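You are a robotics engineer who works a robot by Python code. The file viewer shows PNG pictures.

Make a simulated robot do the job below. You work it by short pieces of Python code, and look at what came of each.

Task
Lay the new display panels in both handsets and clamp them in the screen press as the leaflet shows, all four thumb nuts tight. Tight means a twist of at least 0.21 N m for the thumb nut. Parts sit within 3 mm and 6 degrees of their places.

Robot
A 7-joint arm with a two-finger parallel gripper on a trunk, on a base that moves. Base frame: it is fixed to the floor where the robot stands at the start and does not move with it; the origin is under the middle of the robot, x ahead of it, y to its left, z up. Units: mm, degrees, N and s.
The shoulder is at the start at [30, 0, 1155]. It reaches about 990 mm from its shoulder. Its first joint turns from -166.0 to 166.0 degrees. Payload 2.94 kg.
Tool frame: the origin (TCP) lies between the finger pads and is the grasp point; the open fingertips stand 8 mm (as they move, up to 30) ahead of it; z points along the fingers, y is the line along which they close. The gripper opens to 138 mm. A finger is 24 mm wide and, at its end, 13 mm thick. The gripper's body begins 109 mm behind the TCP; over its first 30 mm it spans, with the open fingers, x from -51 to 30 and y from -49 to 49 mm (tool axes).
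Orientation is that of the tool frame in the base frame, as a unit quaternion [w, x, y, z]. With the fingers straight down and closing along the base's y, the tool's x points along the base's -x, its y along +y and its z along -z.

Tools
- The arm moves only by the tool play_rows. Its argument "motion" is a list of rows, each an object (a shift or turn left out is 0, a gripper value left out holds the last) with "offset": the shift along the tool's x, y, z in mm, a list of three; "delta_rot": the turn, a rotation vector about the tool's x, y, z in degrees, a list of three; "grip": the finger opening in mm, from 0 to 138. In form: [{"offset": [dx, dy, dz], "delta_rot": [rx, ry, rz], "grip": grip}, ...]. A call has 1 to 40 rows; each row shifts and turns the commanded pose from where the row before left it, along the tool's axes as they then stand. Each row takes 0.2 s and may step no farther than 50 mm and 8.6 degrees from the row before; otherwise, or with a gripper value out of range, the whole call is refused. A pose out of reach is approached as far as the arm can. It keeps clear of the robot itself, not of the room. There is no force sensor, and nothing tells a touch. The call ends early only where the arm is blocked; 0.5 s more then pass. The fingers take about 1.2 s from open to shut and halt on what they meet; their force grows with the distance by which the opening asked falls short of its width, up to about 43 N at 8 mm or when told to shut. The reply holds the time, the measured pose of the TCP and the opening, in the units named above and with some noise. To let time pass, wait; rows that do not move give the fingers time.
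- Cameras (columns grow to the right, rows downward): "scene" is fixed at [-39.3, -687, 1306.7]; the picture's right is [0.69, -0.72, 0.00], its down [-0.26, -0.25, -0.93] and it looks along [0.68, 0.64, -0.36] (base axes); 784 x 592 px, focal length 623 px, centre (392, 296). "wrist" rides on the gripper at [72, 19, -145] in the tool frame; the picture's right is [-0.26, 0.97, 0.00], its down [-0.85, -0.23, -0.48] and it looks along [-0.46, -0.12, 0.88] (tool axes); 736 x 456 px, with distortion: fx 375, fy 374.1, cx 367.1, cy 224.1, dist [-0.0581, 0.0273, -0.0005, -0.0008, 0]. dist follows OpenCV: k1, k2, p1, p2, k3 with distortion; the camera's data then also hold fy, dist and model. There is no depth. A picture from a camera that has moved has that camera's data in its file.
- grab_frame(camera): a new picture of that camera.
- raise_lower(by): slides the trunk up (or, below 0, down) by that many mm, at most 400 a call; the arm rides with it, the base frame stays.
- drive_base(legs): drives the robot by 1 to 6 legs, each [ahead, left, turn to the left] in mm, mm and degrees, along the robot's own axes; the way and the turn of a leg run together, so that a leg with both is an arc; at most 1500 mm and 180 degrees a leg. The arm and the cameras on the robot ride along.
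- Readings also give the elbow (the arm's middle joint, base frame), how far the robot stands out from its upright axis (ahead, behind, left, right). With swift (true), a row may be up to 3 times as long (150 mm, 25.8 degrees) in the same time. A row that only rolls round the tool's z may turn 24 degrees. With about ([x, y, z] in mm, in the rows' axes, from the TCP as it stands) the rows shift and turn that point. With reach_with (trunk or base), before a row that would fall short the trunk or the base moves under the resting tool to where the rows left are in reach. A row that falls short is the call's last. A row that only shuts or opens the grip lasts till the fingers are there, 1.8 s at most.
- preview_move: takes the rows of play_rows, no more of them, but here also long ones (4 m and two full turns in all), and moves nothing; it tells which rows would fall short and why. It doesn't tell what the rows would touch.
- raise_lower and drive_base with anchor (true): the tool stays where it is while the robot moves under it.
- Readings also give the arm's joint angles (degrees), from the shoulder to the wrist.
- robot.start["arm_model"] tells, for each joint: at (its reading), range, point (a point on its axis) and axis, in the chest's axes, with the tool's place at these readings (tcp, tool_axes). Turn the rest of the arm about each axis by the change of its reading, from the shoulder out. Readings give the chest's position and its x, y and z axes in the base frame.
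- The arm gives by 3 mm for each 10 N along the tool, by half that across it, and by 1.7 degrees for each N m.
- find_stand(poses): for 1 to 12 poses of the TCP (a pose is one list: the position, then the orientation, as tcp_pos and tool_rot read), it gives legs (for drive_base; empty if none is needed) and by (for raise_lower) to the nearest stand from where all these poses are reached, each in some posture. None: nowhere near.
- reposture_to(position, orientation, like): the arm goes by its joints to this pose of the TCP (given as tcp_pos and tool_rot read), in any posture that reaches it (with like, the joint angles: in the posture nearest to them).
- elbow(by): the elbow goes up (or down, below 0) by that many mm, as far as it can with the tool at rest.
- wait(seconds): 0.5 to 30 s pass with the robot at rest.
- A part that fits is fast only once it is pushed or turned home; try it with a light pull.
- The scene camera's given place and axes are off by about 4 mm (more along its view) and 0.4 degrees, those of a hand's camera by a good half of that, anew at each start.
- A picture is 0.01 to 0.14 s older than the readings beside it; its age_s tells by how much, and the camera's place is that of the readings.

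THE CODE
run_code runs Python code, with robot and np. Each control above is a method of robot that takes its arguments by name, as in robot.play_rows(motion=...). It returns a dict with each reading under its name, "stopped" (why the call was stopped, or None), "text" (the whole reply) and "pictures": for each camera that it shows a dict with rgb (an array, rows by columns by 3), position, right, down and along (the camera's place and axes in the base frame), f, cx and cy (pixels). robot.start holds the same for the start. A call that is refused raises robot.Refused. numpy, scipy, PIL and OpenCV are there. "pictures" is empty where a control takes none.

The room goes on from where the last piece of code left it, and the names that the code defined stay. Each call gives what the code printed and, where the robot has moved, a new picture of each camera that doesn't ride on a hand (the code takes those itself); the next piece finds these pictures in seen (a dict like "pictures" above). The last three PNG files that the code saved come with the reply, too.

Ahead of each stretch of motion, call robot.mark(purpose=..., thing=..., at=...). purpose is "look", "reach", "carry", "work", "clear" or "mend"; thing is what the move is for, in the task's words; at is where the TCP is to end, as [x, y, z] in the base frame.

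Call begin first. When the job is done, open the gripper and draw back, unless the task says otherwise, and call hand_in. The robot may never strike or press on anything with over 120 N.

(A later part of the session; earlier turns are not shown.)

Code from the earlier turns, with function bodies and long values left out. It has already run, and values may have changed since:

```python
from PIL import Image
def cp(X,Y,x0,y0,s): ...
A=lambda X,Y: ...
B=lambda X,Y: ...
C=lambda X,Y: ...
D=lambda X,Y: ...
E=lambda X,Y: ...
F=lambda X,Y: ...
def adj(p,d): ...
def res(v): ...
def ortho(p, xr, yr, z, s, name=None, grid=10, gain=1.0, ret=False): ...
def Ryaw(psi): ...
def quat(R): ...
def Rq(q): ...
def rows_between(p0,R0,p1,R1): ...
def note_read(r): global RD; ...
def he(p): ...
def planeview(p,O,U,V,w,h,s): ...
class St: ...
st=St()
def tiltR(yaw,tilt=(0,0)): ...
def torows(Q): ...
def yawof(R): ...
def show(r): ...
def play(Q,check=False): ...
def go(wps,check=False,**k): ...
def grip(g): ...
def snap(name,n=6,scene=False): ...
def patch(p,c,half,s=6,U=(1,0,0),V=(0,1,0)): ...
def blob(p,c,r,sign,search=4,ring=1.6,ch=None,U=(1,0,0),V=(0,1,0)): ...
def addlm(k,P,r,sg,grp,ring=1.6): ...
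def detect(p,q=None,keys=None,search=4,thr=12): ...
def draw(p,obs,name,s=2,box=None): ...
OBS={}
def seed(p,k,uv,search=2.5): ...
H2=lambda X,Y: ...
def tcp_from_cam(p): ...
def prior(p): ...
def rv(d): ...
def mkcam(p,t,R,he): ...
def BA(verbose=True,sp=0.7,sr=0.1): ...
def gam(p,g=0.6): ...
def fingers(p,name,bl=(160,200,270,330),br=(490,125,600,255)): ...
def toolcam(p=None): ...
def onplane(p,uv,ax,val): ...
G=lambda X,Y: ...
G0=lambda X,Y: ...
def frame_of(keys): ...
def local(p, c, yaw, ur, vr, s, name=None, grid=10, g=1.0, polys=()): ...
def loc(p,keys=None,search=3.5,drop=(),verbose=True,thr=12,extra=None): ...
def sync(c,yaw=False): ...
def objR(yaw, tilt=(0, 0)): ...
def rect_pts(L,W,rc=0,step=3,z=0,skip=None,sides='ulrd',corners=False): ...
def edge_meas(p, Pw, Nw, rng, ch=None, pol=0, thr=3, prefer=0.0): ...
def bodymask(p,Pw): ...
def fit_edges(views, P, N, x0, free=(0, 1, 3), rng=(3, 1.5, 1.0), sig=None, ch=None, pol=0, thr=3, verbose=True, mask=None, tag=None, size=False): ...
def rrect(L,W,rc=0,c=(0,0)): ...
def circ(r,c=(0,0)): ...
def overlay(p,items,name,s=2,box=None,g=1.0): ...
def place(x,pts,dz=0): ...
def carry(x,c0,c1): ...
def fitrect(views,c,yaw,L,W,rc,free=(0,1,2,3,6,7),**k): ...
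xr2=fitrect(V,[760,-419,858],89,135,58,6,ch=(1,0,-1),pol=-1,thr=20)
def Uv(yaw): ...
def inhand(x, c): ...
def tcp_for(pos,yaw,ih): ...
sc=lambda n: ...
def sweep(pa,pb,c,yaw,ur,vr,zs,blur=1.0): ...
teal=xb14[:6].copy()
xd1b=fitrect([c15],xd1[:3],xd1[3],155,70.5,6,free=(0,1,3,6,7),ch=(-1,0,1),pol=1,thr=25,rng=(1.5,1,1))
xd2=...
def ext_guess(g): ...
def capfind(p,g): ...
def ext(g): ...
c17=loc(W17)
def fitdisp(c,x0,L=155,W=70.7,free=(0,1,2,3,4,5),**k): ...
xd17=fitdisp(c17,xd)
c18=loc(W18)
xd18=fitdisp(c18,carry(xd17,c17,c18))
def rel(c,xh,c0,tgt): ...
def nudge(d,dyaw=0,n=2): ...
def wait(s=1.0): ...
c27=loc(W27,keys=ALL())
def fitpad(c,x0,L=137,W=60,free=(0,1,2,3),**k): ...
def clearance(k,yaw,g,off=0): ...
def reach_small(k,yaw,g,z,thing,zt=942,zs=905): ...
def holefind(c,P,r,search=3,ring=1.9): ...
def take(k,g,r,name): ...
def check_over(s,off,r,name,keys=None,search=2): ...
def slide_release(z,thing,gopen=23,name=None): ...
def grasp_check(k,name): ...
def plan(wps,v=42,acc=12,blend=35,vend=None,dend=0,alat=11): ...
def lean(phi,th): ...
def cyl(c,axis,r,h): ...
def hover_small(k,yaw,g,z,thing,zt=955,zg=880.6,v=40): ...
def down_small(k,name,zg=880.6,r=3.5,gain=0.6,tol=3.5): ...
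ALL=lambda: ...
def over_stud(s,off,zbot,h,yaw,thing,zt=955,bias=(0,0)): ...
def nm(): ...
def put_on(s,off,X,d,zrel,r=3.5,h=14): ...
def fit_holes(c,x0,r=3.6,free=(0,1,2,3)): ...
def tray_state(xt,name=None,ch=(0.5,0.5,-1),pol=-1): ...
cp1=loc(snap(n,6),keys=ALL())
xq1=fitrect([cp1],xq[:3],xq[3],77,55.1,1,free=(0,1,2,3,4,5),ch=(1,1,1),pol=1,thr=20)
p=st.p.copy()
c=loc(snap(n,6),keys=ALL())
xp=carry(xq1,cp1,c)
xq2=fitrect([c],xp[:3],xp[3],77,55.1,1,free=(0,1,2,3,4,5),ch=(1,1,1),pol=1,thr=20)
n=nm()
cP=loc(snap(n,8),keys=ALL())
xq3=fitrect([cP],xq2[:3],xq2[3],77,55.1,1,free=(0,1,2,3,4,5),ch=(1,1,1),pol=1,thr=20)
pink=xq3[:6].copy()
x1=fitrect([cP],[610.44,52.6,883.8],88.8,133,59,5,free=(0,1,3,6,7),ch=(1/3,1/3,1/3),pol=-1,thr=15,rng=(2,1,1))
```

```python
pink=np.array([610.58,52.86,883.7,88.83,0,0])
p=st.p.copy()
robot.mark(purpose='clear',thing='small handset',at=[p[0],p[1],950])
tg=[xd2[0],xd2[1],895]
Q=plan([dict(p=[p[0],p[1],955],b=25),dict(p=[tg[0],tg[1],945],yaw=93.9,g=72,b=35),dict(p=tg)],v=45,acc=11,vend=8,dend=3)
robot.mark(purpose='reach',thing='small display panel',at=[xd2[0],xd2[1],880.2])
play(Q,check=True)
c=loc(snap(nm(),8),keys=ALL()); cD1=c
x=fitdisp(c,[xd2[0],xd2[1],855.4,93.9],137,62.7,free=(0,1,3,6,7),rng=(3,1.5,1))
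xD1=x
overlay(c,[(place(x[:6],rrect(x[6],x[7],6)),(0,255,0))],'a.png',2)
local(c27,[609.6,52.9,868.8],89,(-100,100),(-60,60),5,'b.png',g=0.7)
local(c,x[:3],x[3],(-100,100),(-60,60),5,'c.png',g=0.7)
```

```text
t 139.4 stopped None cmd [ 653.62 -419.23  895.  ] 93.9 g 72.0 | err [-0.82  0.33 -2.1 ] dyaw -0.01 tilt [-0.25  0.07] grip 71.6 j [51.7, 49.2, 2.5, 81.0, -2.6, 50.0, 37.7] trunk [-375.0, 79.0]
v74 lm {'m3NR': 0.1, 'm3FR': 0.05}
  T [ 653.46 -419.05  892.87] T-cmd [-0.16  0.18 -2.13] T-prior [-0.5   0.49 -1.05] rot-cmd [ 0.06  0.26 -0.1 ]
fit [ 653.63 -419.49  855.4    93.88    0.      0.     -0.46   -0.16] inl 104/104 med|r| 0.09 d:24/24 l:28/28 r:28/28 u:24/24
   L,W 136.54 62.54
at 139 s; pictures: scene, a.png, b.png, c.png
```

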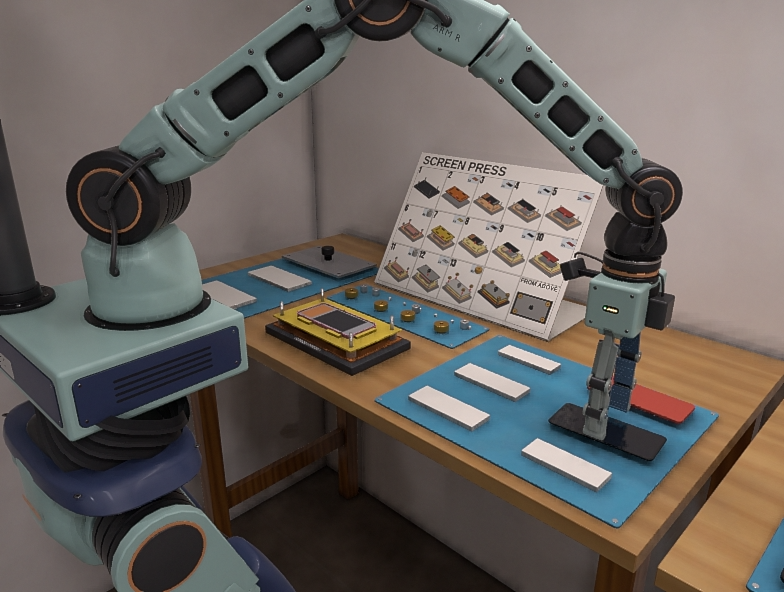

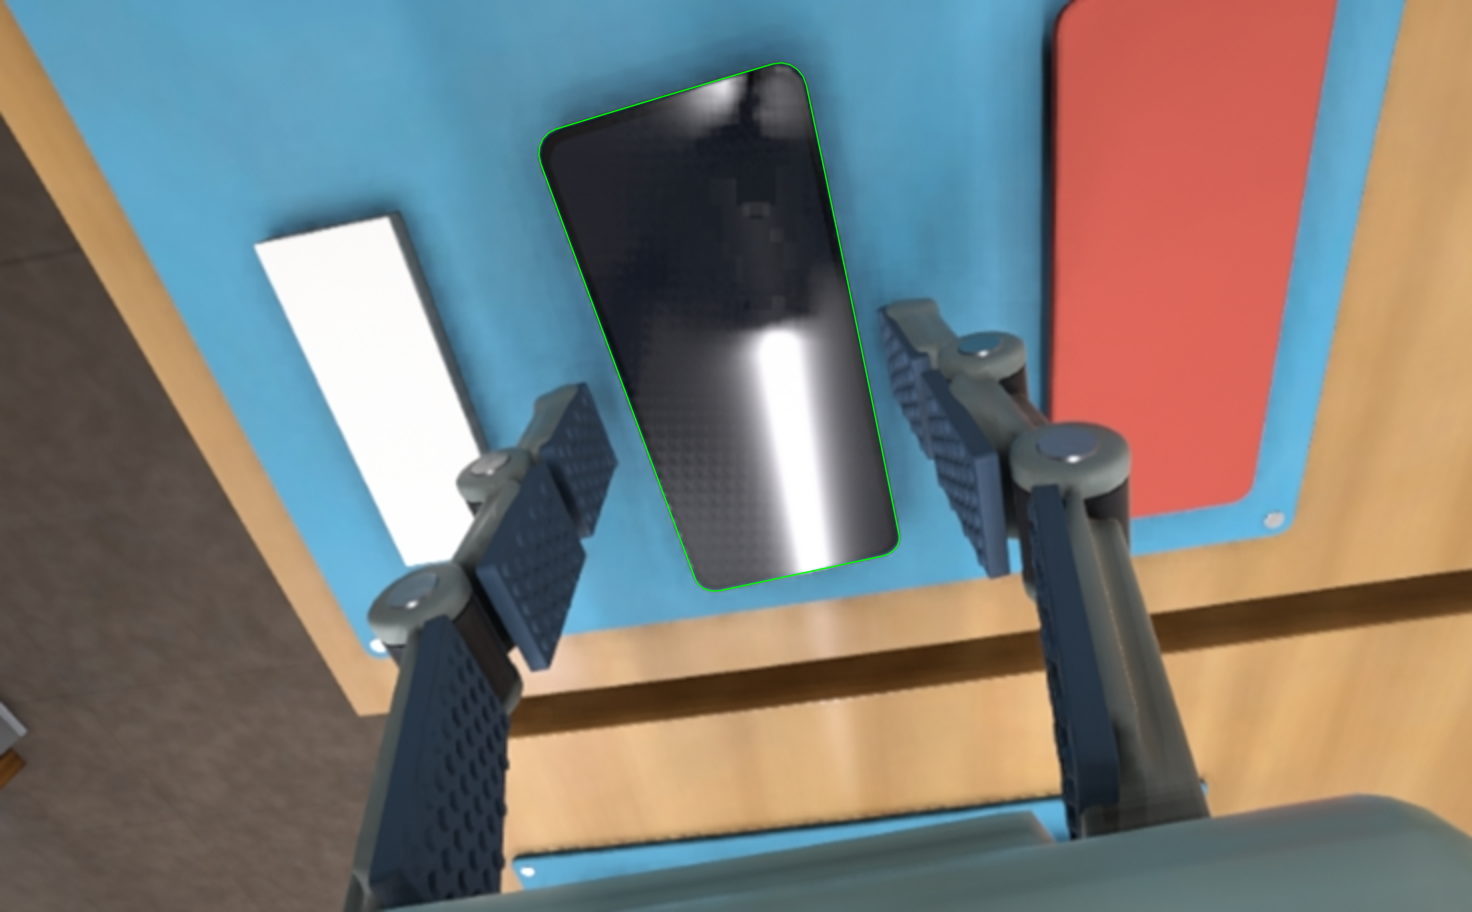

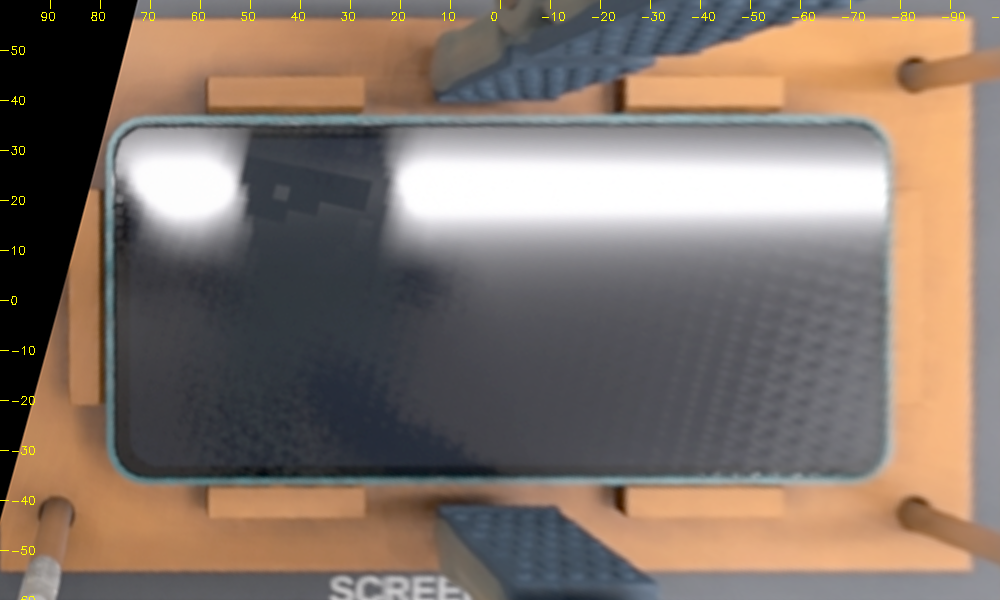

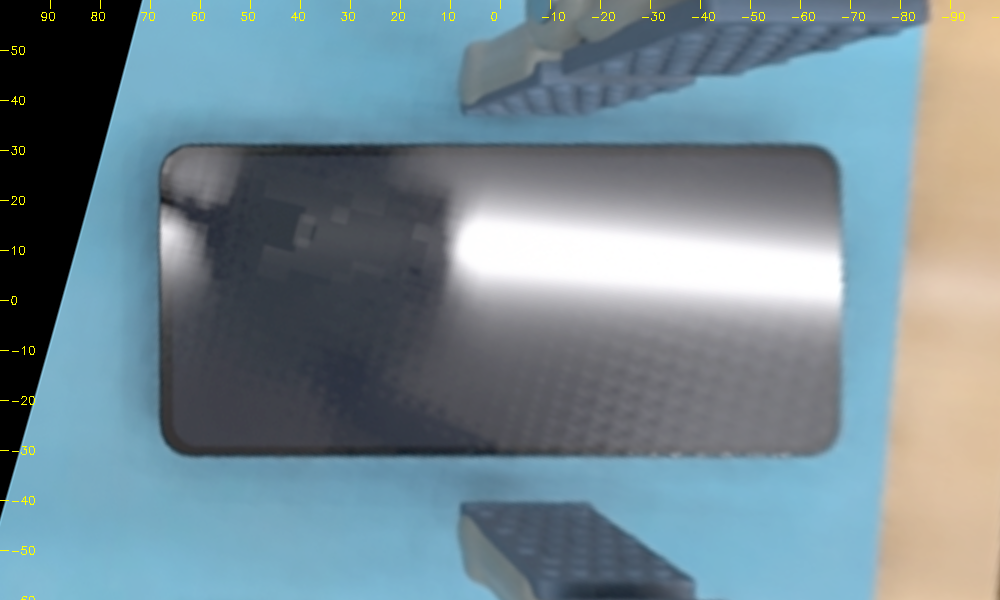

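```python
e=xD1[:2]-cD1['T'][:2]
go([dict(p=[st.p[0]+0.6*e[0],st.p[1]+0.6*e[1],881.2],g=68)],v=6,acc=5)
c=loc(snap(nm(),8),keys=ALL()); cD2=c
x=fitdisp(c,xD1,136.54,62.54,free=(0,1,2,3)); xD2=x
print(inhand(x,c), 'tip below top', ext(62.5)-inhand(x,c)[0][2])
print('large panel in hand was',inhand(xd18,c18), ext(70.7)-inhand(xd18,c18)[0][2], inhand(xd17,c17))
```

```text
t 140.5 stopped None cmd [ 653.72 -419.49  881.2 ] 93.9 g 68.0 | err [ 0.78 -0.81  0.4 ] dyaw -0.01 tilt [-0.16 -0.01] grip 67.5 j [51.6, 50.4, 2.3, 81.2, -2.5, 48.6, 37.7] trunk [-375.0, 79.0]
v75 lm {'m3NR': 0.06, 'm3FR': 0.03}
  T [ 653.06 -418.6   880.37] T-cmd [-0.66  0.89 -0.83] T-prior [-1.09  1.2  -0.76] rot-cmd [ 0.07  0.3  -0.09]
fit [ 653.52 -419.29  855.78   93.89    0.      0.      0.      0.  ] inl 102/102 med|r| 0.11 d:24/24 l:27/27 r:27/27 u:24/24
   L,W 136.54 62.54
(array([-0.76,  0.54, 24.58]), np.float64(0.07712844106299599)) tip below top 2.61480217615836
large panel in hand was (array([-1.96,  0.11, 24.24]), np.float64(-0.23052623817540052)) 2.168504609924341 (array([-1.95,  0.05, 24.18]), np.float64(-0.23729415825505384))
at 141 s; pictures: scene
```

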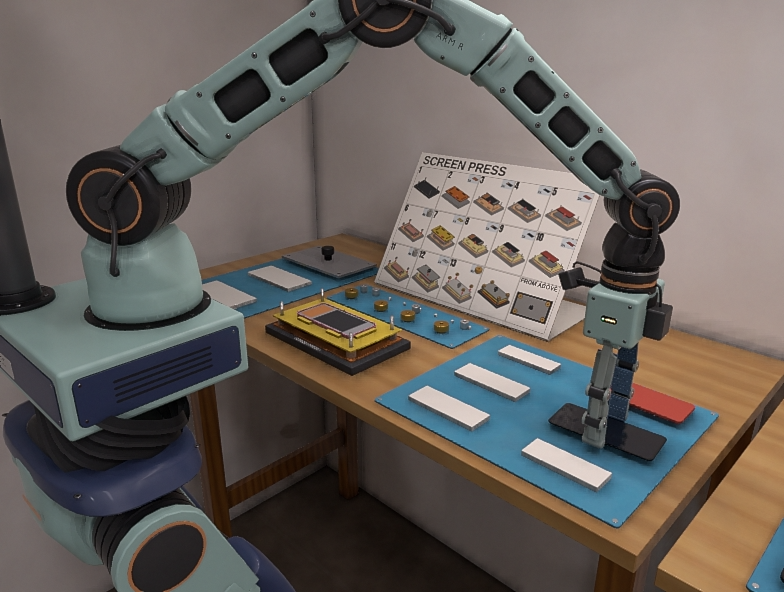

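```python
grip(58.2)
robot.mark(purpose='carry',thing='small display panel',at=[610.6,52.9,912])
p=st.p.copy()
go([dict(p=[p[0],p[1],p[2]+15])],v=7,acc=5)
c=loc(snap(nm(),8),keys=ALL()); cD3=c
x=fitdisp(c,carry(np.r_[xD2[:6],0,0],cD2,c),137,62.7,free=(0,1,2,3,4,5)); xD3=x
print(inhand(x,c), 'tip below top', ext(62.5)-inhand(x,c)[0][2])
overlay(c,[(place(x[:6],rrect(x[6],x[7],6)),(0,255,0))],'a.png',2)
```

```text
t 141.3 stopped None cmd [ 653.72 -419.49  881.2 ] 93.9 g 58.2 | err [-1.62 -0.21 -0.7 ] dyaw -0.01 tilt [-0.16 -0.01] grip 62.7 j [51.7, 50.4, 2.3, 81.2, -2.5, 48.6, 37.6] trunk [-375.0, 79.0]
t 142.5 stopped None cmd [ 653.72 -419.49  896.2 ] 93.9 g 58.2 | err [-0.32 -1.81 -0.9 ] dyaw -0.01 tilt [-0.16 -0.01] grip 62.7 j [51.6, 49.0, 2.3, 81.0, -2.4, 50.1, 37.5] trunk [-375.0, 79.0]
v76 lm {'m3NR': 0.04, 'm3FR': 0.03}
  T [ 652.8  -419.68  895.38] T-cmd [-0.92 -0.19 -0.82] T-prior [-1.06  0.6  -0.22] rot-cmd [ 0.03  0.21 -0.07]
fit [ 652.64 -420.27  869.77   93.76   -0.15    0.43    0.      0.  ] inl 80/80 med|r| 0.08 l:28/28 r:28/28 u:24/24
   L,W 137.0 62.7
(array([-0.6, -0.1, 25.6]), np.float64(-0.07015934647179733)) tip below top 1.5926379623627973
at 142 s; pictures: scene, a.png
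```

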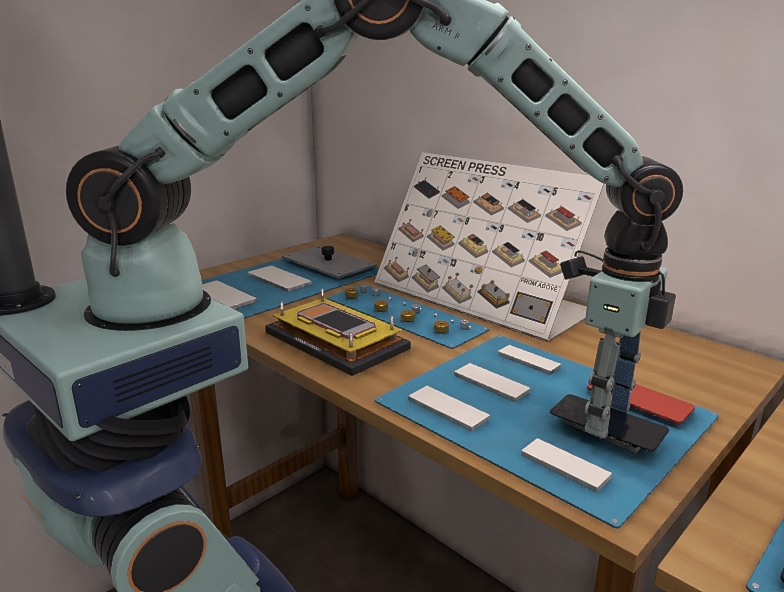

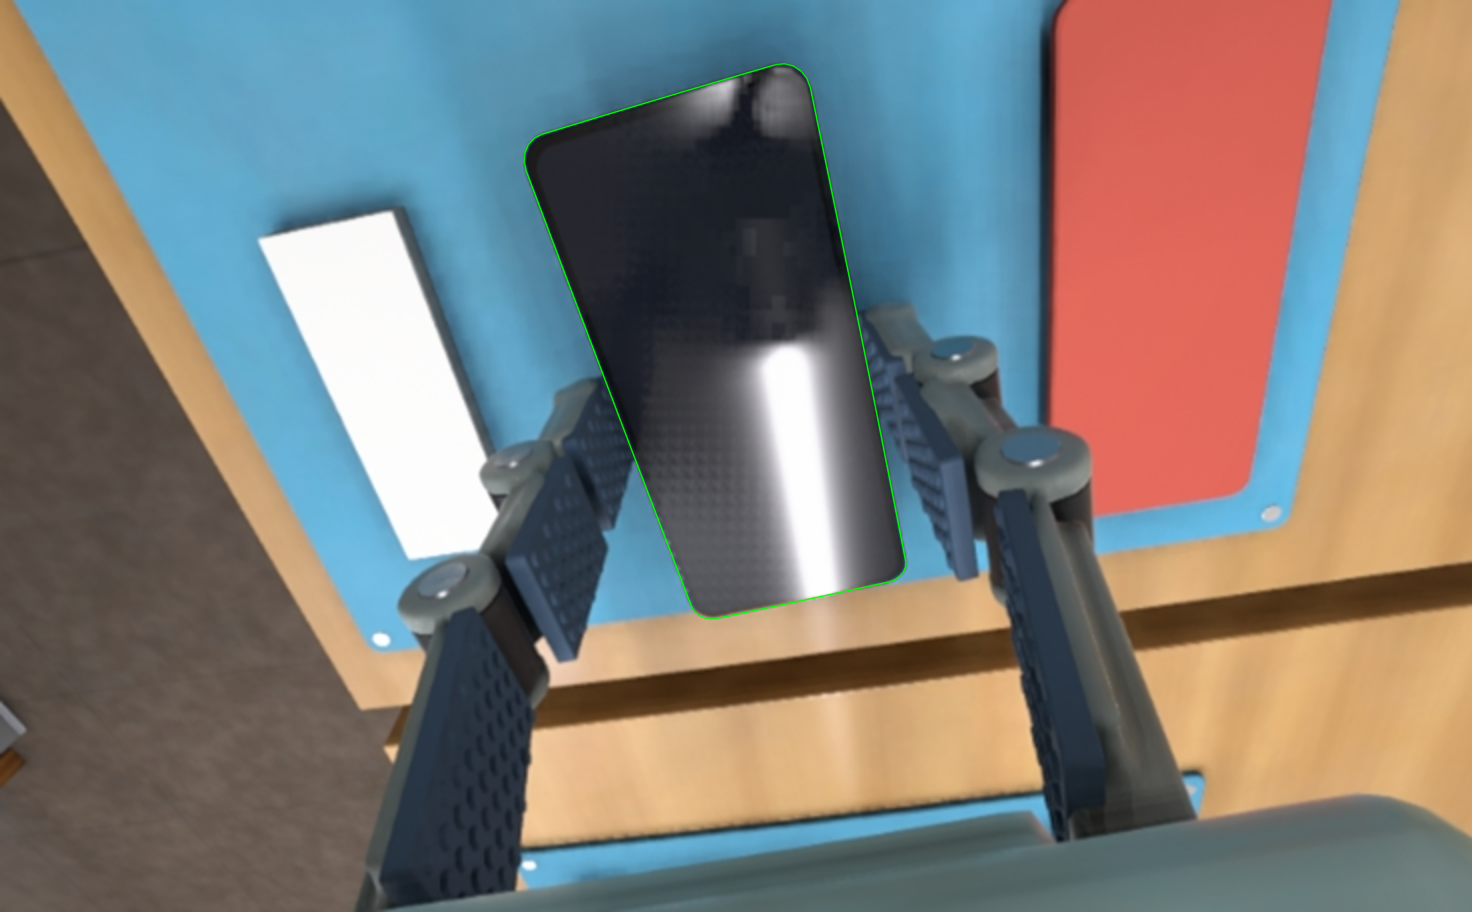

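```python
for L_,W_ in((137,62.7),(136.54,62.54)):
    a=fitdisp(cD2,xD2,L_,W_,free=(0,1,2,3,4,5)); print(inhand(a,cD2))
    a=fitdisp(cD3,xD3,L_,W_,free=(0,1,2,3,4,5),ch=(0,1,0),thr=20); print(inhand(a,cD3))
a=fitdisp(c17,xd17,155,70.7,free=(0,1,2,3,4,5)); print(inhand(a,c17))
a=fitdisp(c17,xd17,155,70.7,free=(0,1,2,3,6,7)); print(inhand(a,c17))
a=fitdisp(cD2,xD2,137,62.7,free=(0,1,2,3,6,7)); print(inhand(a,cD2))
a=fitdisp(cD2,[*xD2[:2],855.37,xD2[3]],137,62.7,free=(0,1,3,6,7)); print(inhand(a,cD2))
```

```text
fit [ 653.5  -419.55  855.29   93.88    0.05    0.3     0.      0.  ] inl 104/104 med|r| 0.10 d:24/24 l:28/28 r:28/28 u:24/24
   L,W 137.0 62.7
(array([-1.01,  0.51, 25.07]), np.float64(0.07230791693817196))
fit [ 652.64 -420.11  870.18   93.75    0.13   -0.16    0.      0.  ] inl 92/95 med|r| 0.15 d:15/15 l:28/28 r:28/28 u:21/24
   L,W 137.0 62.7
(array([-0.43, -0.09, 25.2 ]), np.float64(-0.08104234902847907))
fit [ 653.54 -419.3   855.78   93.88   -0.01    0.27    0.      0.  ] inl 102/102 med|r| 0.10 d:24/24 l:27/27 r:27/27 u:24/24
   L,W 136.54 62.54
(array([-0.76,  0.56, 24.58]), np.float64(0.07212268560675739))
fit [ 652.67 -419.87  870.66   93.75    0.09   -0.22    0.      0.  ] inl 90/93 med|r| 0.14 d:15/15 l:27/27 r:27/27 u:21/24
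   L,W 136.54 62.54
(array([-0.19, -0.05, 24.71]), np.float64(-0.07894016916409896))
fit [ 667.06 -249.69  855.33   94.28    0.03    0.5     0.      0.  ] inl 123/123 med|r| 0.10 d:28/28 l:34/34 r:33/33 u:28/28
   L,W 155.0 70.7
(array([-1.95,  0.05, 24.19]), np.float64(-0.2371450128260335))
fit [ 666.99 -249.66  855.31   94.29    0.      0.     -0.08    0.1 ] inl 122/123 med|r| 0.09 d:27/28 l:34/34 r:33/33 u:28/28
   L,W 154.92 70.8
(array([-1.92, -0.01, 24.21]), np.float64(-0.22403019119587952))
fit [ 653.49 -419.39  855.55   93.89    0.      0.     -0.31   -0.03] inl 104/104 med|r| 0.09 d:24/24 l:28/28 r:28/28 u:24/24
   L,W 136.69 62.67
(array([-0.85,  0.51, 24.82]), np.float64(0.08195139955569175))
fit [ 653.48 -419.48  855.37   93.89    0.      0.     -0.15    0.04] inl 104/104 med|r| 0.09 d:24/24 l:28/28 r:28/28 u:24/24
   L,W 136.85 62.74
(array([-0.94,  0.49, 24.99]), np.float64(0.08410874366663279))
at 142 s; pictures: none, as the robot has not moved
```

```python
xD3=fitdisp(cD3,xD3,136.85,62.7,free=(0,1,2,3,4,5),ch=(0,1,0),thr=20); ih=inhand(xD3,cD3); print(ih)
tg,ty=tcp_for([pink[0],pink[1],pink[2]+7.0],pink[3],ih); p=st.p.copy()
robot.mark(purpose='carry',thing='small display panel',at=[tg[0],tg[1],tg[2]-4])
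go([dict(p=[p[0],p[1],953],b=25),dict(p=[tg[0],tg[1],953],yaw=ty,b=20),dict(p=tg)],check=True,v=36,acc=8,vend=4,dend=5)
c=loc(snap(nm(),8),keys=ALL()); cD4=c
x,d,dy=rel(c,xD3,cD3,pink)
overlay(c,[(place(x[:6],rrect(136.85,62.7,6)),(0,255,0)),(place(pink,rrect(140,66,8),1.6),(255,255,0))],'a.png',2)
```

```text
fit [ 652.63 -420.04  870.24   93.76    0.06   -0.22    0.      0.  ] inl 90/93 med|r| 0.13 d:15/15 l:27/27 r:27/27 u:21/24
   L,W 136.85 62.7
(array([-0.36, -0.09, 25.14]), np.float64(-0.07503589757129703))
t 147.4 stopped None cmd [610.68  53.22 915.84] 88.91 g 58.2 | err [-0.28  0.18 -1.04] dyaw -0.04 tilt [0.08 0.24] grip 62.7 j [5.0, 18.6, 10.1, 135.3, -6.9, 26.5, 101.8] trunk [-375.0, 79.0]
v77 lm {'matNR': 0.06, 'matFR': 0.2, 'm3NL': 0.07, 'm3FL': 0.32, 'nut2': 0.09, 'nut3': 0.01, 'nut4': 0.2, 'sp5': 0.16, 'sp8': 0.12, 'stNL': 0.19, 'stNR': 0.15, 'stFR': 0.14}
  T [611.37  53.76 915.49] T-cmd [ 0.69  0.54 -0.35] T-prior [ 0.66 -0.04 -0.1 ] rot-cmd [ 0.11  0.06 -0.17]
   part [611.25  53.45 890.35  88.66   0.12  -0.37] need [-0.67 -0.59] dyaw 0.17
at 147 s; pictures: scene, a.png
```

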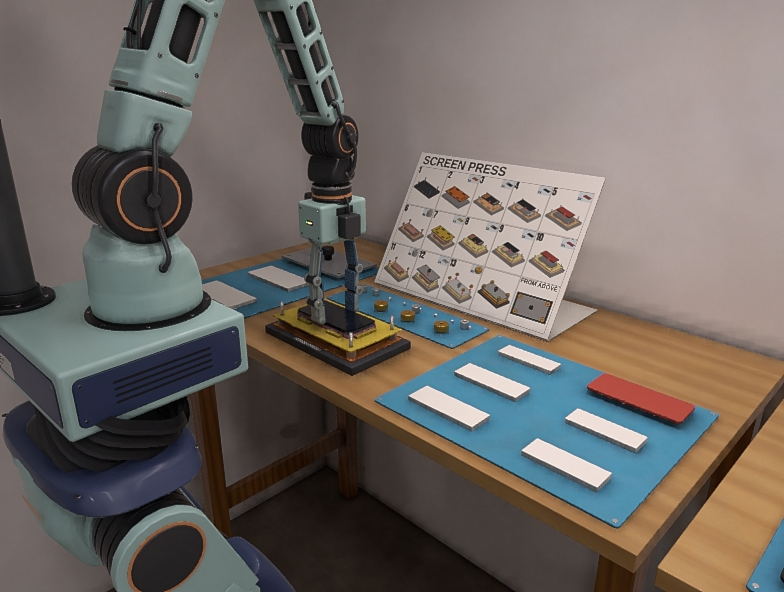

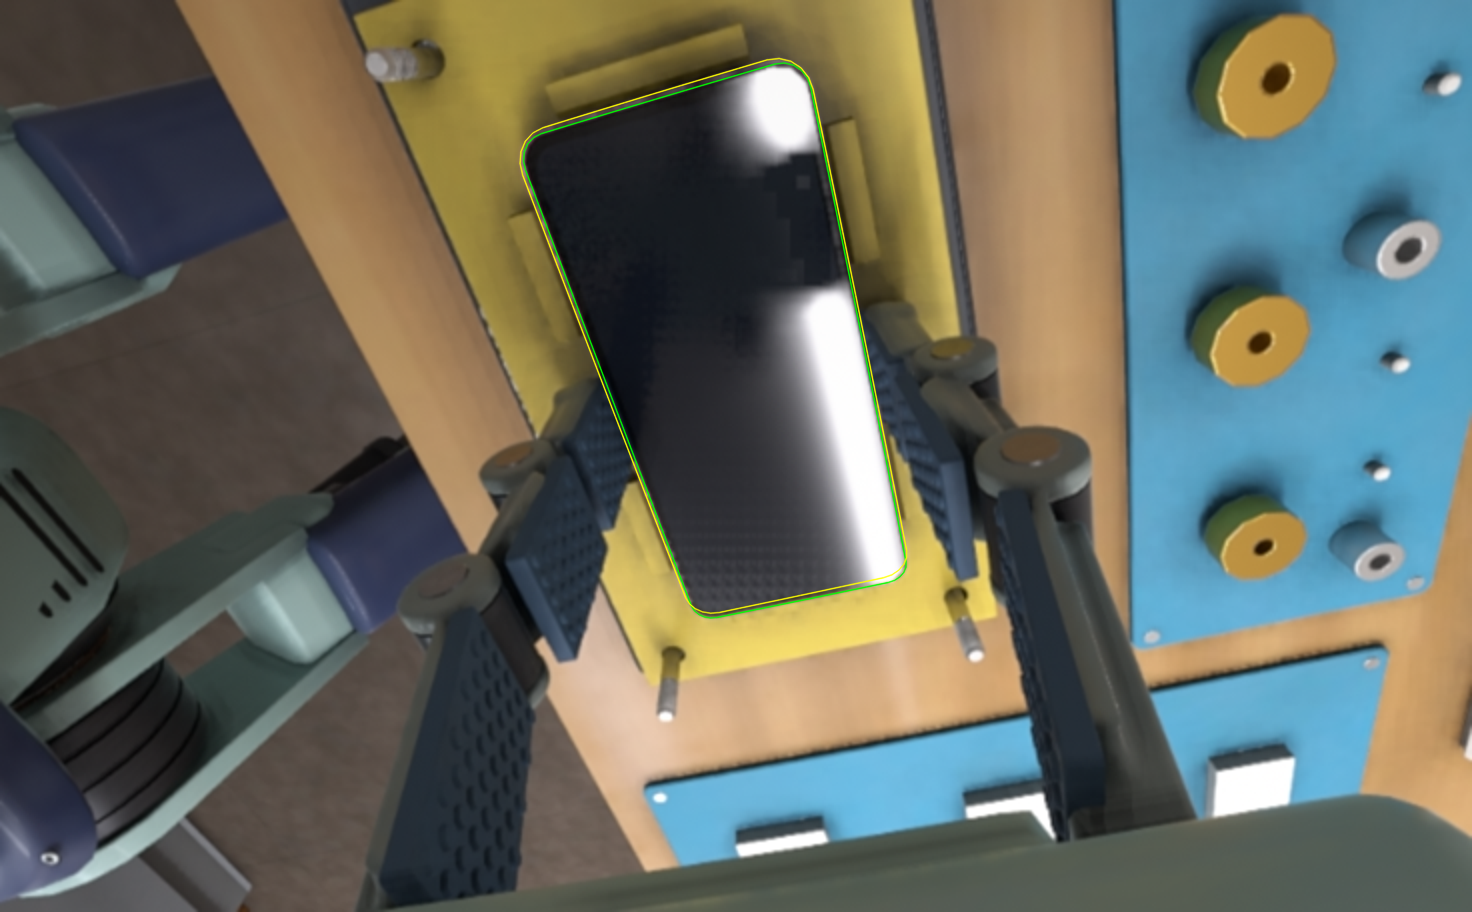

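```python
nudge([*(0.7*d),-2.3],0.7*dy,2)
c=loc(snap(nm(),8),keys=ALL()); cD5=c
x,d,dy=rel(c,xD3,cD3,pink)
local(c,[*pink[:2],x[2]],pink[3],(-100,100),(-60,60),7,'a.png',g=0.7,polys=[(rrect(136.85,62.7,6),(0,255,0))])
```

```text
t 148.1 stopped None cmd [610.22  52.81 913.54] 89.02 g 58.2 | err [-0.42  0.39  0.76] dyaw -0.16 tilt [0.08 0.24] grip 62.7 j [5.1, 18.8, 10.0, 135.5, -7.0, 26.2, 101.8] trunk [-375.0, 79.0]
v78 lm {'matNR': 0.09, 'matFR': 0.13, 'm3NL': 0.05, 'm3FL': 0.05, 'nut2': 0.08, 'nut3': 0.04, 'nut4': 0.21, 'sp5': 0.19, 'sp8': 0.06, 'stNL': 0.16, 'stNR': 0.12, 'stFR': 0.14}
  T [610.47  52.88 913.85] T-cmd [0.26 0.07 0.31] T-prior [-0.25 -0.35 -0.23] rot-cmd [ 0.13  0.08 -0.3 ]
   part [610.34  52.58 888.71  88.65   0.14  -0.35] need [0.24 0.28] dyaw 0.18
at 148 s; pictures: scene, a.png
```

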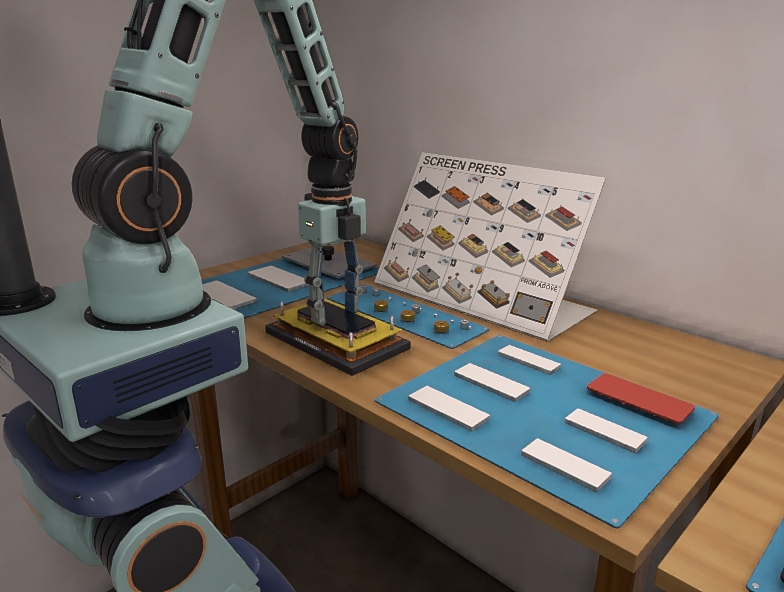

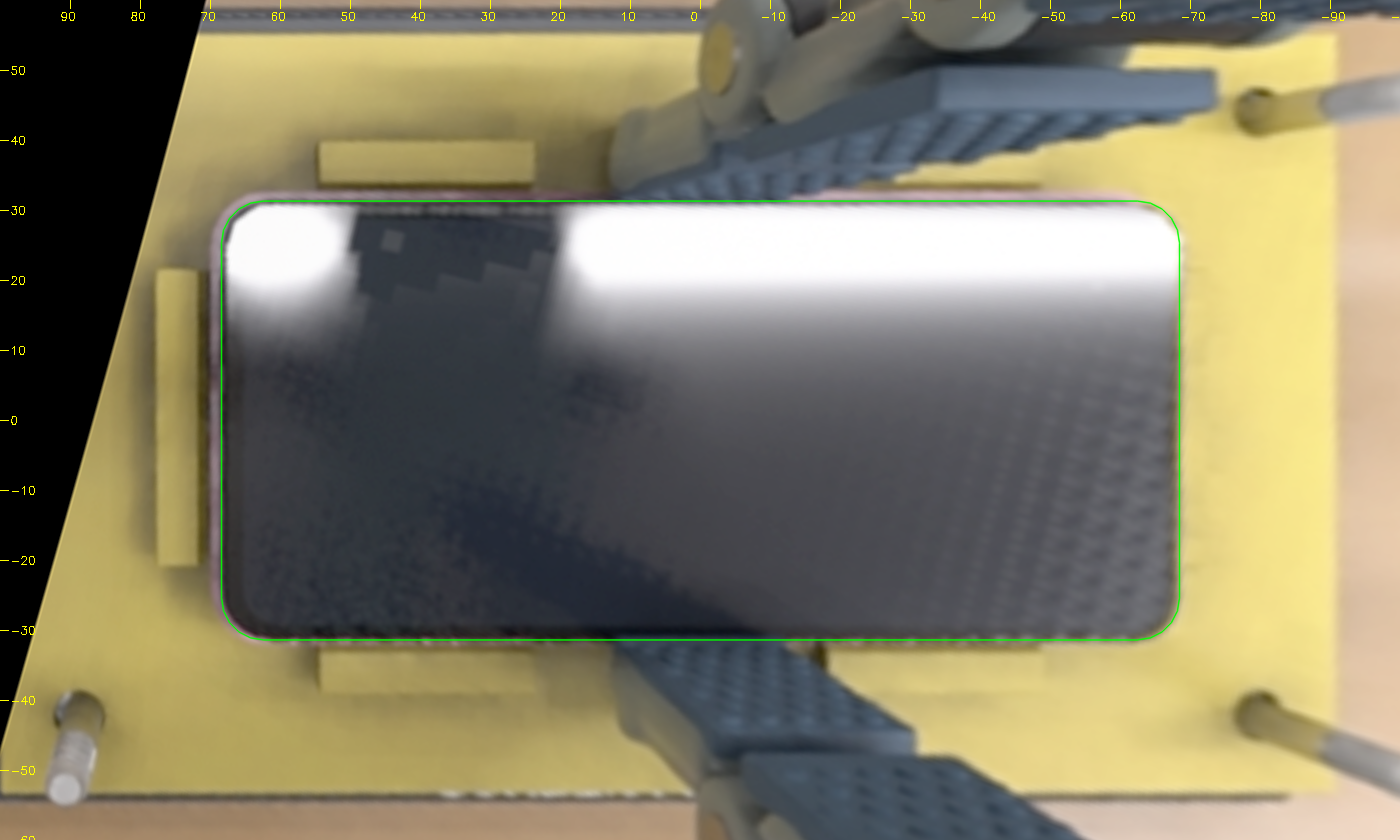

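```python
nudge([*(0.7*d),-1.7],0.2,2)
c=loc(snap(nm(),8),keys=ALL()); cD6=c
x,d,dy=rel(c,xD3,cD3,pink)
local(c,[*pink[:2],x[2]],pink[3],(-100,100),(-60,60),7,'a.png',g=0.7,polys=[(rrect(136.85,62.7,6),(0,255,0))])
```

```text
t 148.8 stopped None cmd [610.39  53.   911.84] 89.22 g 58.2 | err [-0.79  0.5  -0.34] dyaw -0.19 tilt [-0.16  0.  ] grip 62.7 j [5.0, 19.2, 10.0, 135.4, -7.2, 25.9, 101.6] trunk [-375.0, 79.0]
v79 lm {'matNR': 0.13, 'matFR': 0.13, 'm3NL': 0.11, 'm3FL': 0.14, 'nut2': 0.04, 'nut3': 0.01, 'nut4': 0.21, 'sp5': 0.14, 'sp8': 0.08, 'stNL': 0.11, 'stNR': 0.01, 'stFR': 0.15}
  T [611.14  53.52 912.01] T-cmd [0.75 0.51 0.16] T-prior [0.81 0.22 0.44] rot-cmd [ 0.11  0.14 -0.01]
   part [610.98  53.21 886.86  89.14   0.12  -0.29] need [-0.4  -0.35] dyaw -0.31
at 149 s; pictures: scene, a.png
```

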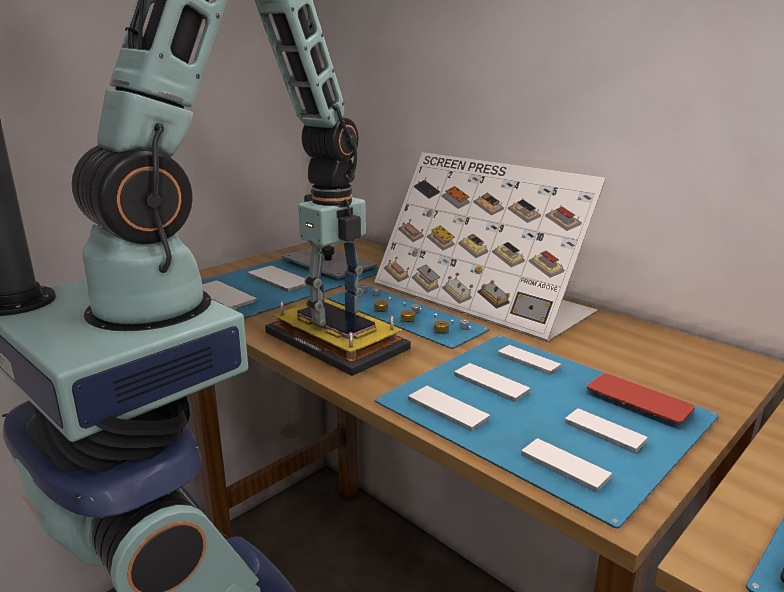

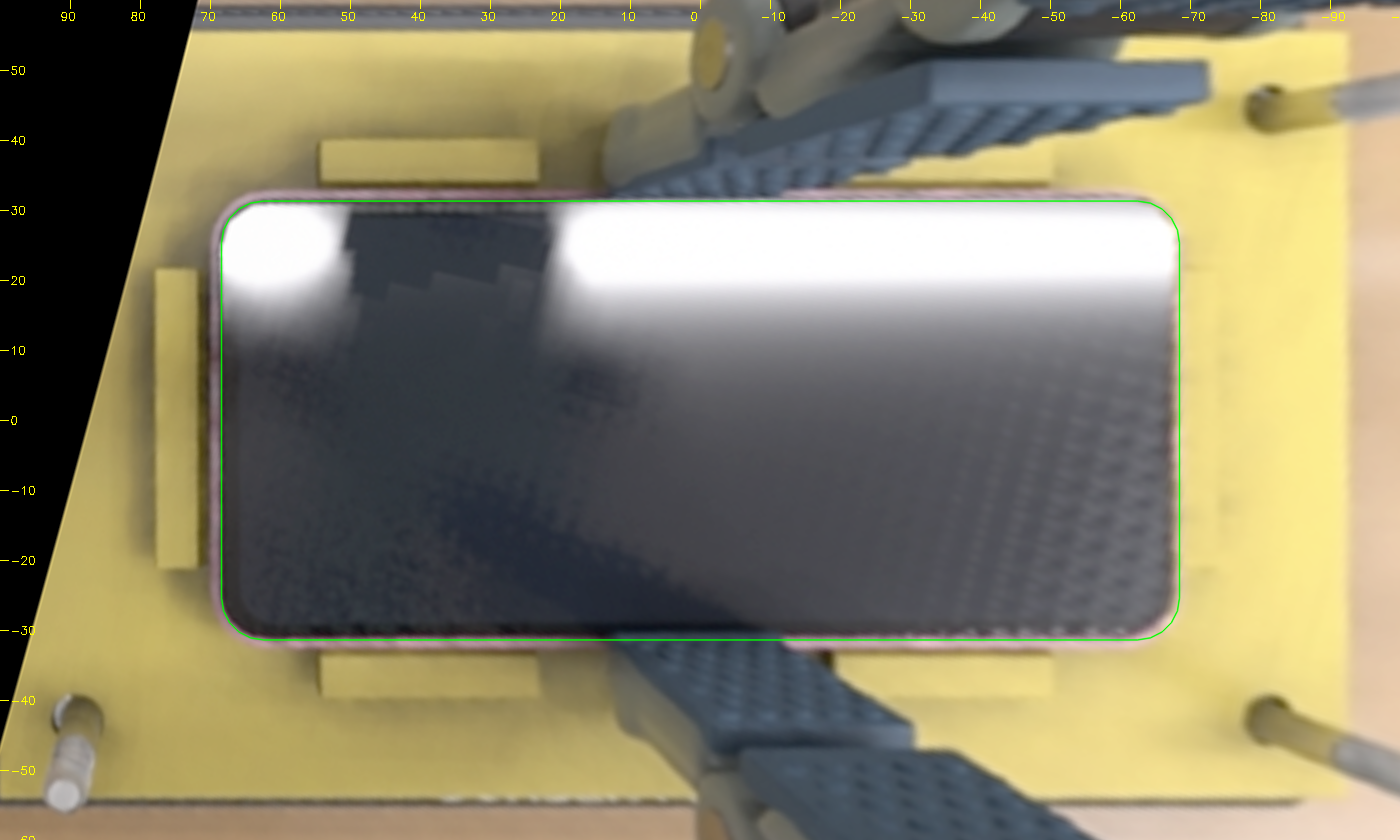

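```python
nudge([-0.17,-0.15,0],-0.13,1)
c=loc(snap(nm(),8),keys=ALL()); cD7=c
x,d,dy=rel(c,xD3,cD3,pink)
local(c,[*pink[:2],x[2]],pink[3],(-100,100),(-60,60),7,'a.png',g=0.7,polys=[(rrect(136.85,62.7,6),(0,255,0))])
```

```text
t 149.2 stopped None cmd [610.22  52.85 911.84] 89.09 g 58.2 | err [-1.62  1.15 -1.64] dyaw -0.06 tilt [0. 0.] grip 62.7 j [5.1, 19.1, 10.0, 135.6, -7.2, 25.8, 101.5] trunk [-375.0, 79.0]
v80 lm {'matNR': 0.29, 'matFR': 0.15, 'm3NL': 0.07, 'm3FL': 0.34, 'nut2': 0.1, 'nut3': 0.08, 'nut4': 0.23, 'sp5': 0.11, 'sp8': 0.2, 'stNL': 0.09, 'stNR': 0.04, 'stFR': 0.04}
  T [610.44  52.84 911.98] T-cmd [ 0.23 -0.01  0.13] T-prior [ 0.47 -0.49  0.92] rot-cmd [0.11 0.07 0.12]
   part [610.31  52.53 886.83  89.14   0.12  -0.36] need [0.27 0.33] dyaw -0.31
at 149 s; pictures: scene, a.png
```

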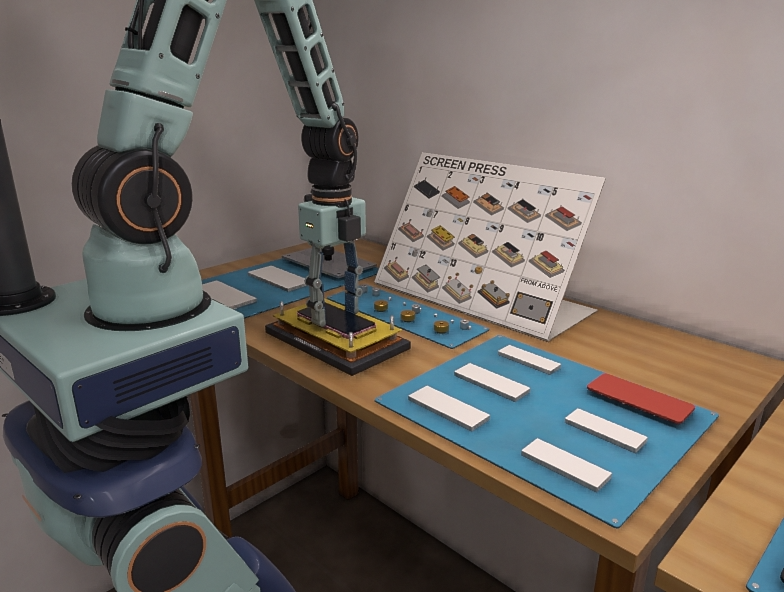

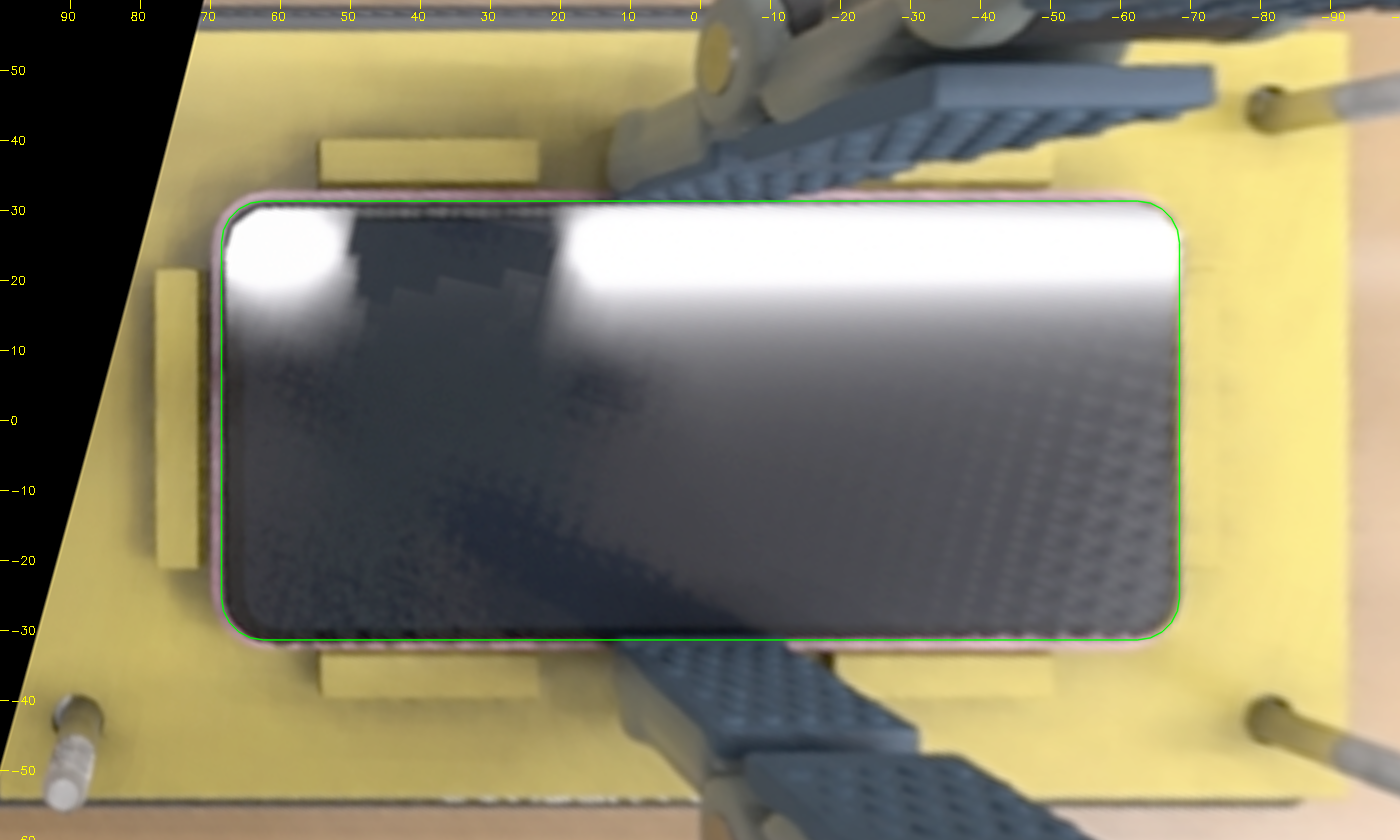

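```python
p=st.p.copy(); y=st.yaw
play([[p[0]+0.55,p[1]+0.6,p[2],y-0.15,st.g,0,0],[p[0]+0.55,p[1]+0.6,p[2],y-0.2,st.g,0,0],[p[0]+0.25,p[1]+0.31,p[2],y-0.3,st.g,0,0]])
c=loc(snap(nm(),8),keys=ALL()); cD8=c
x,d,dy=rel(c,xD3,cD3,pink)
local(c,[*pink[:2],x[2]],pink[3],(-100,100),(-60,60),7,'a.png',g=0.7,polys=[(rrect(136.85,62.7,6),(0,255,0))])
```

```text
t 149.9 stopped None cmd [610.47  53.16 911.84] 88.79 g 58.2 | err [-1.67 -0.66 -0.14] dyaw -0.17 tilt [0.   0.16] grip 62.7 j [5.0, 19.2, 9.8, 135.3, -7.1, 26.0, 101.9] trunk [-375.0, 79.0]
v81 lm {'matNR': 0.17, 'matFR': 0.05, 'm3NL': 0.1, 'm3FL': 0.12, 'nut2': 0.03, 'nut3': 0.07, 'nut4': 0.24, 'sp5': 0.14, 'sp8': 0.1, 'stNL': 0.12, 'stNR': 0.15, 'stFR': 0.08}
  T [611.86  52.72 911.94] T-cmd [ 1.4  -0.44  0.1 ] T-prior [ 1.49  0.23 -0.23] rot-cmd [ 0.13  0.16 -0.12]
   part [611.69  52.42 886.8   88.6    0.13  -0.27] need [-1.11  0.44] dyaw 0.23
at 150 s; pictures: scene, a.png
```

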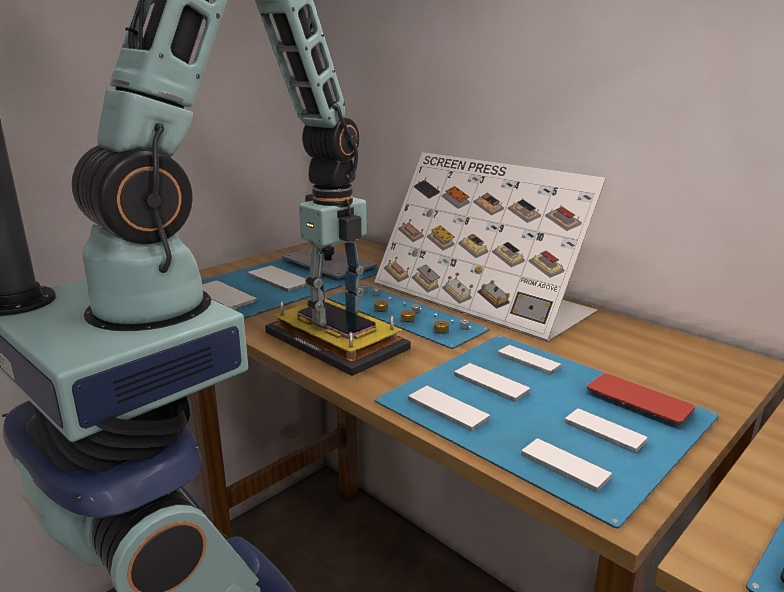

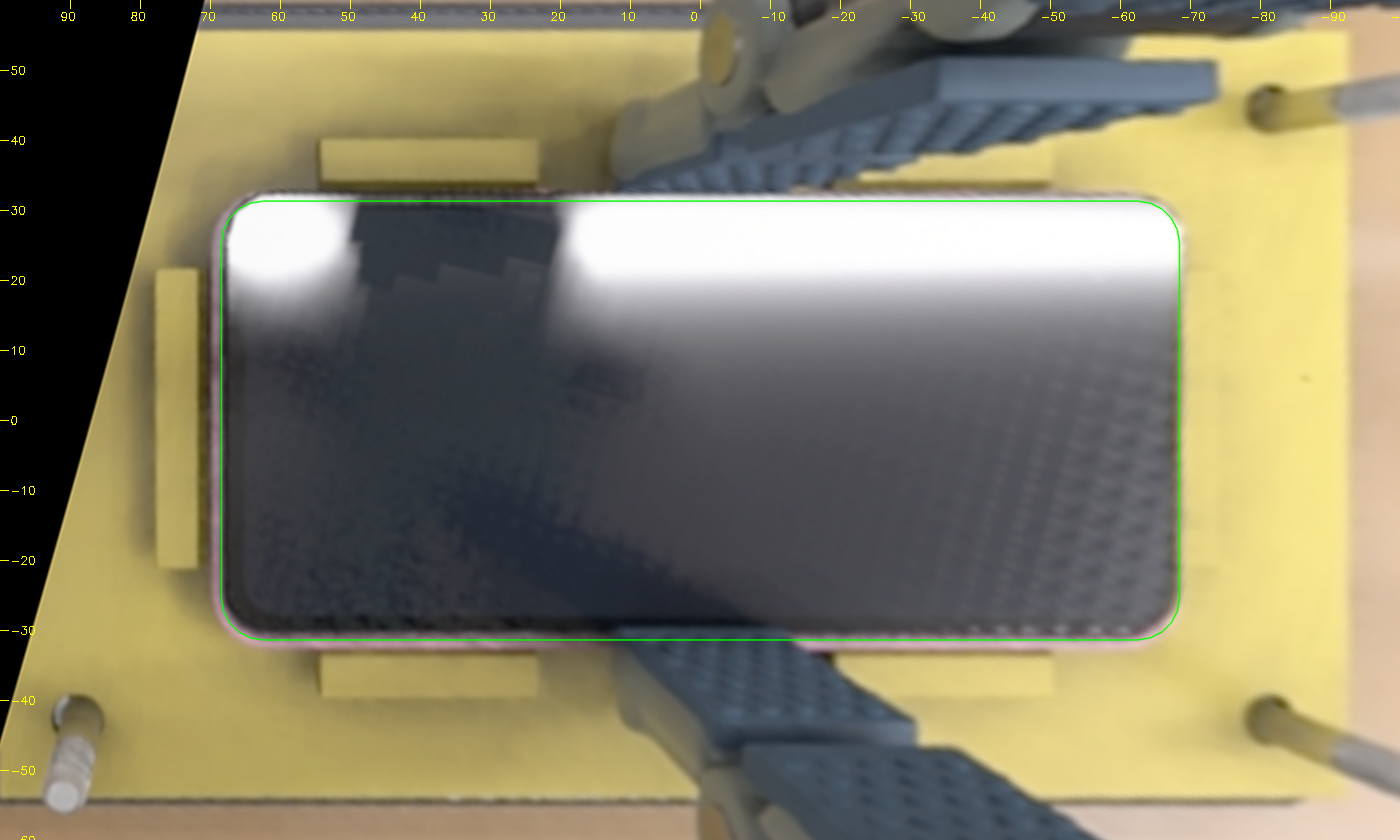

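```python
nudge([-0.5,0.1,0],0.13,1)
c=loc(snap(nm(),8),keys=ALL()); cD9=c
x,d,dy=rel(c,xD3,cD3,pink)
local(c,[*pink[:2],x[2]],pink[3],(-100,100),(-60,60),7,'a.png',g=0.7,polys=[(rrect(136.85,62.7,6),(0,255,0))])
```

```text
t 150.6 stopped None cmd [609.97  53.26 911.84] 88.92 g 58.2 | err [ 0.33 -1.06 -0.04] dyaw -0.30 tilt [0.08 0.08] grip 62.7 j [4.9, 19.1, 9.8, 135.6, -7.1, 25.8, 101.9] trunk [-375.0, 79.0]
v82 lm {'matNR': 0.16, 'matFR': 0.16, 'm3NL': 0.07, 'm3FL': 0.17, 'nut2': 0.1, 'nut3': 0.06, 'nut4': 0.24, 'sp5': 0.16, 'sp8': 0.08, 'stNL': 0.08, 'stNR': 0.06, 'stFR': 0.09}
  T [610.61  52.9  911.95] T-cmd [ 0.64 -0.37  0.11] T-prior [ 0.51 -0.04 -0.2 ] rot-cmd [ 0.1   0.09 -0.2 ]
   part [610.46  52.58 886.81  88.65   0.11  -0.34] need [0.12 0.28] dyaw 0.18
at 151 s; pictures: scene, a.png
```

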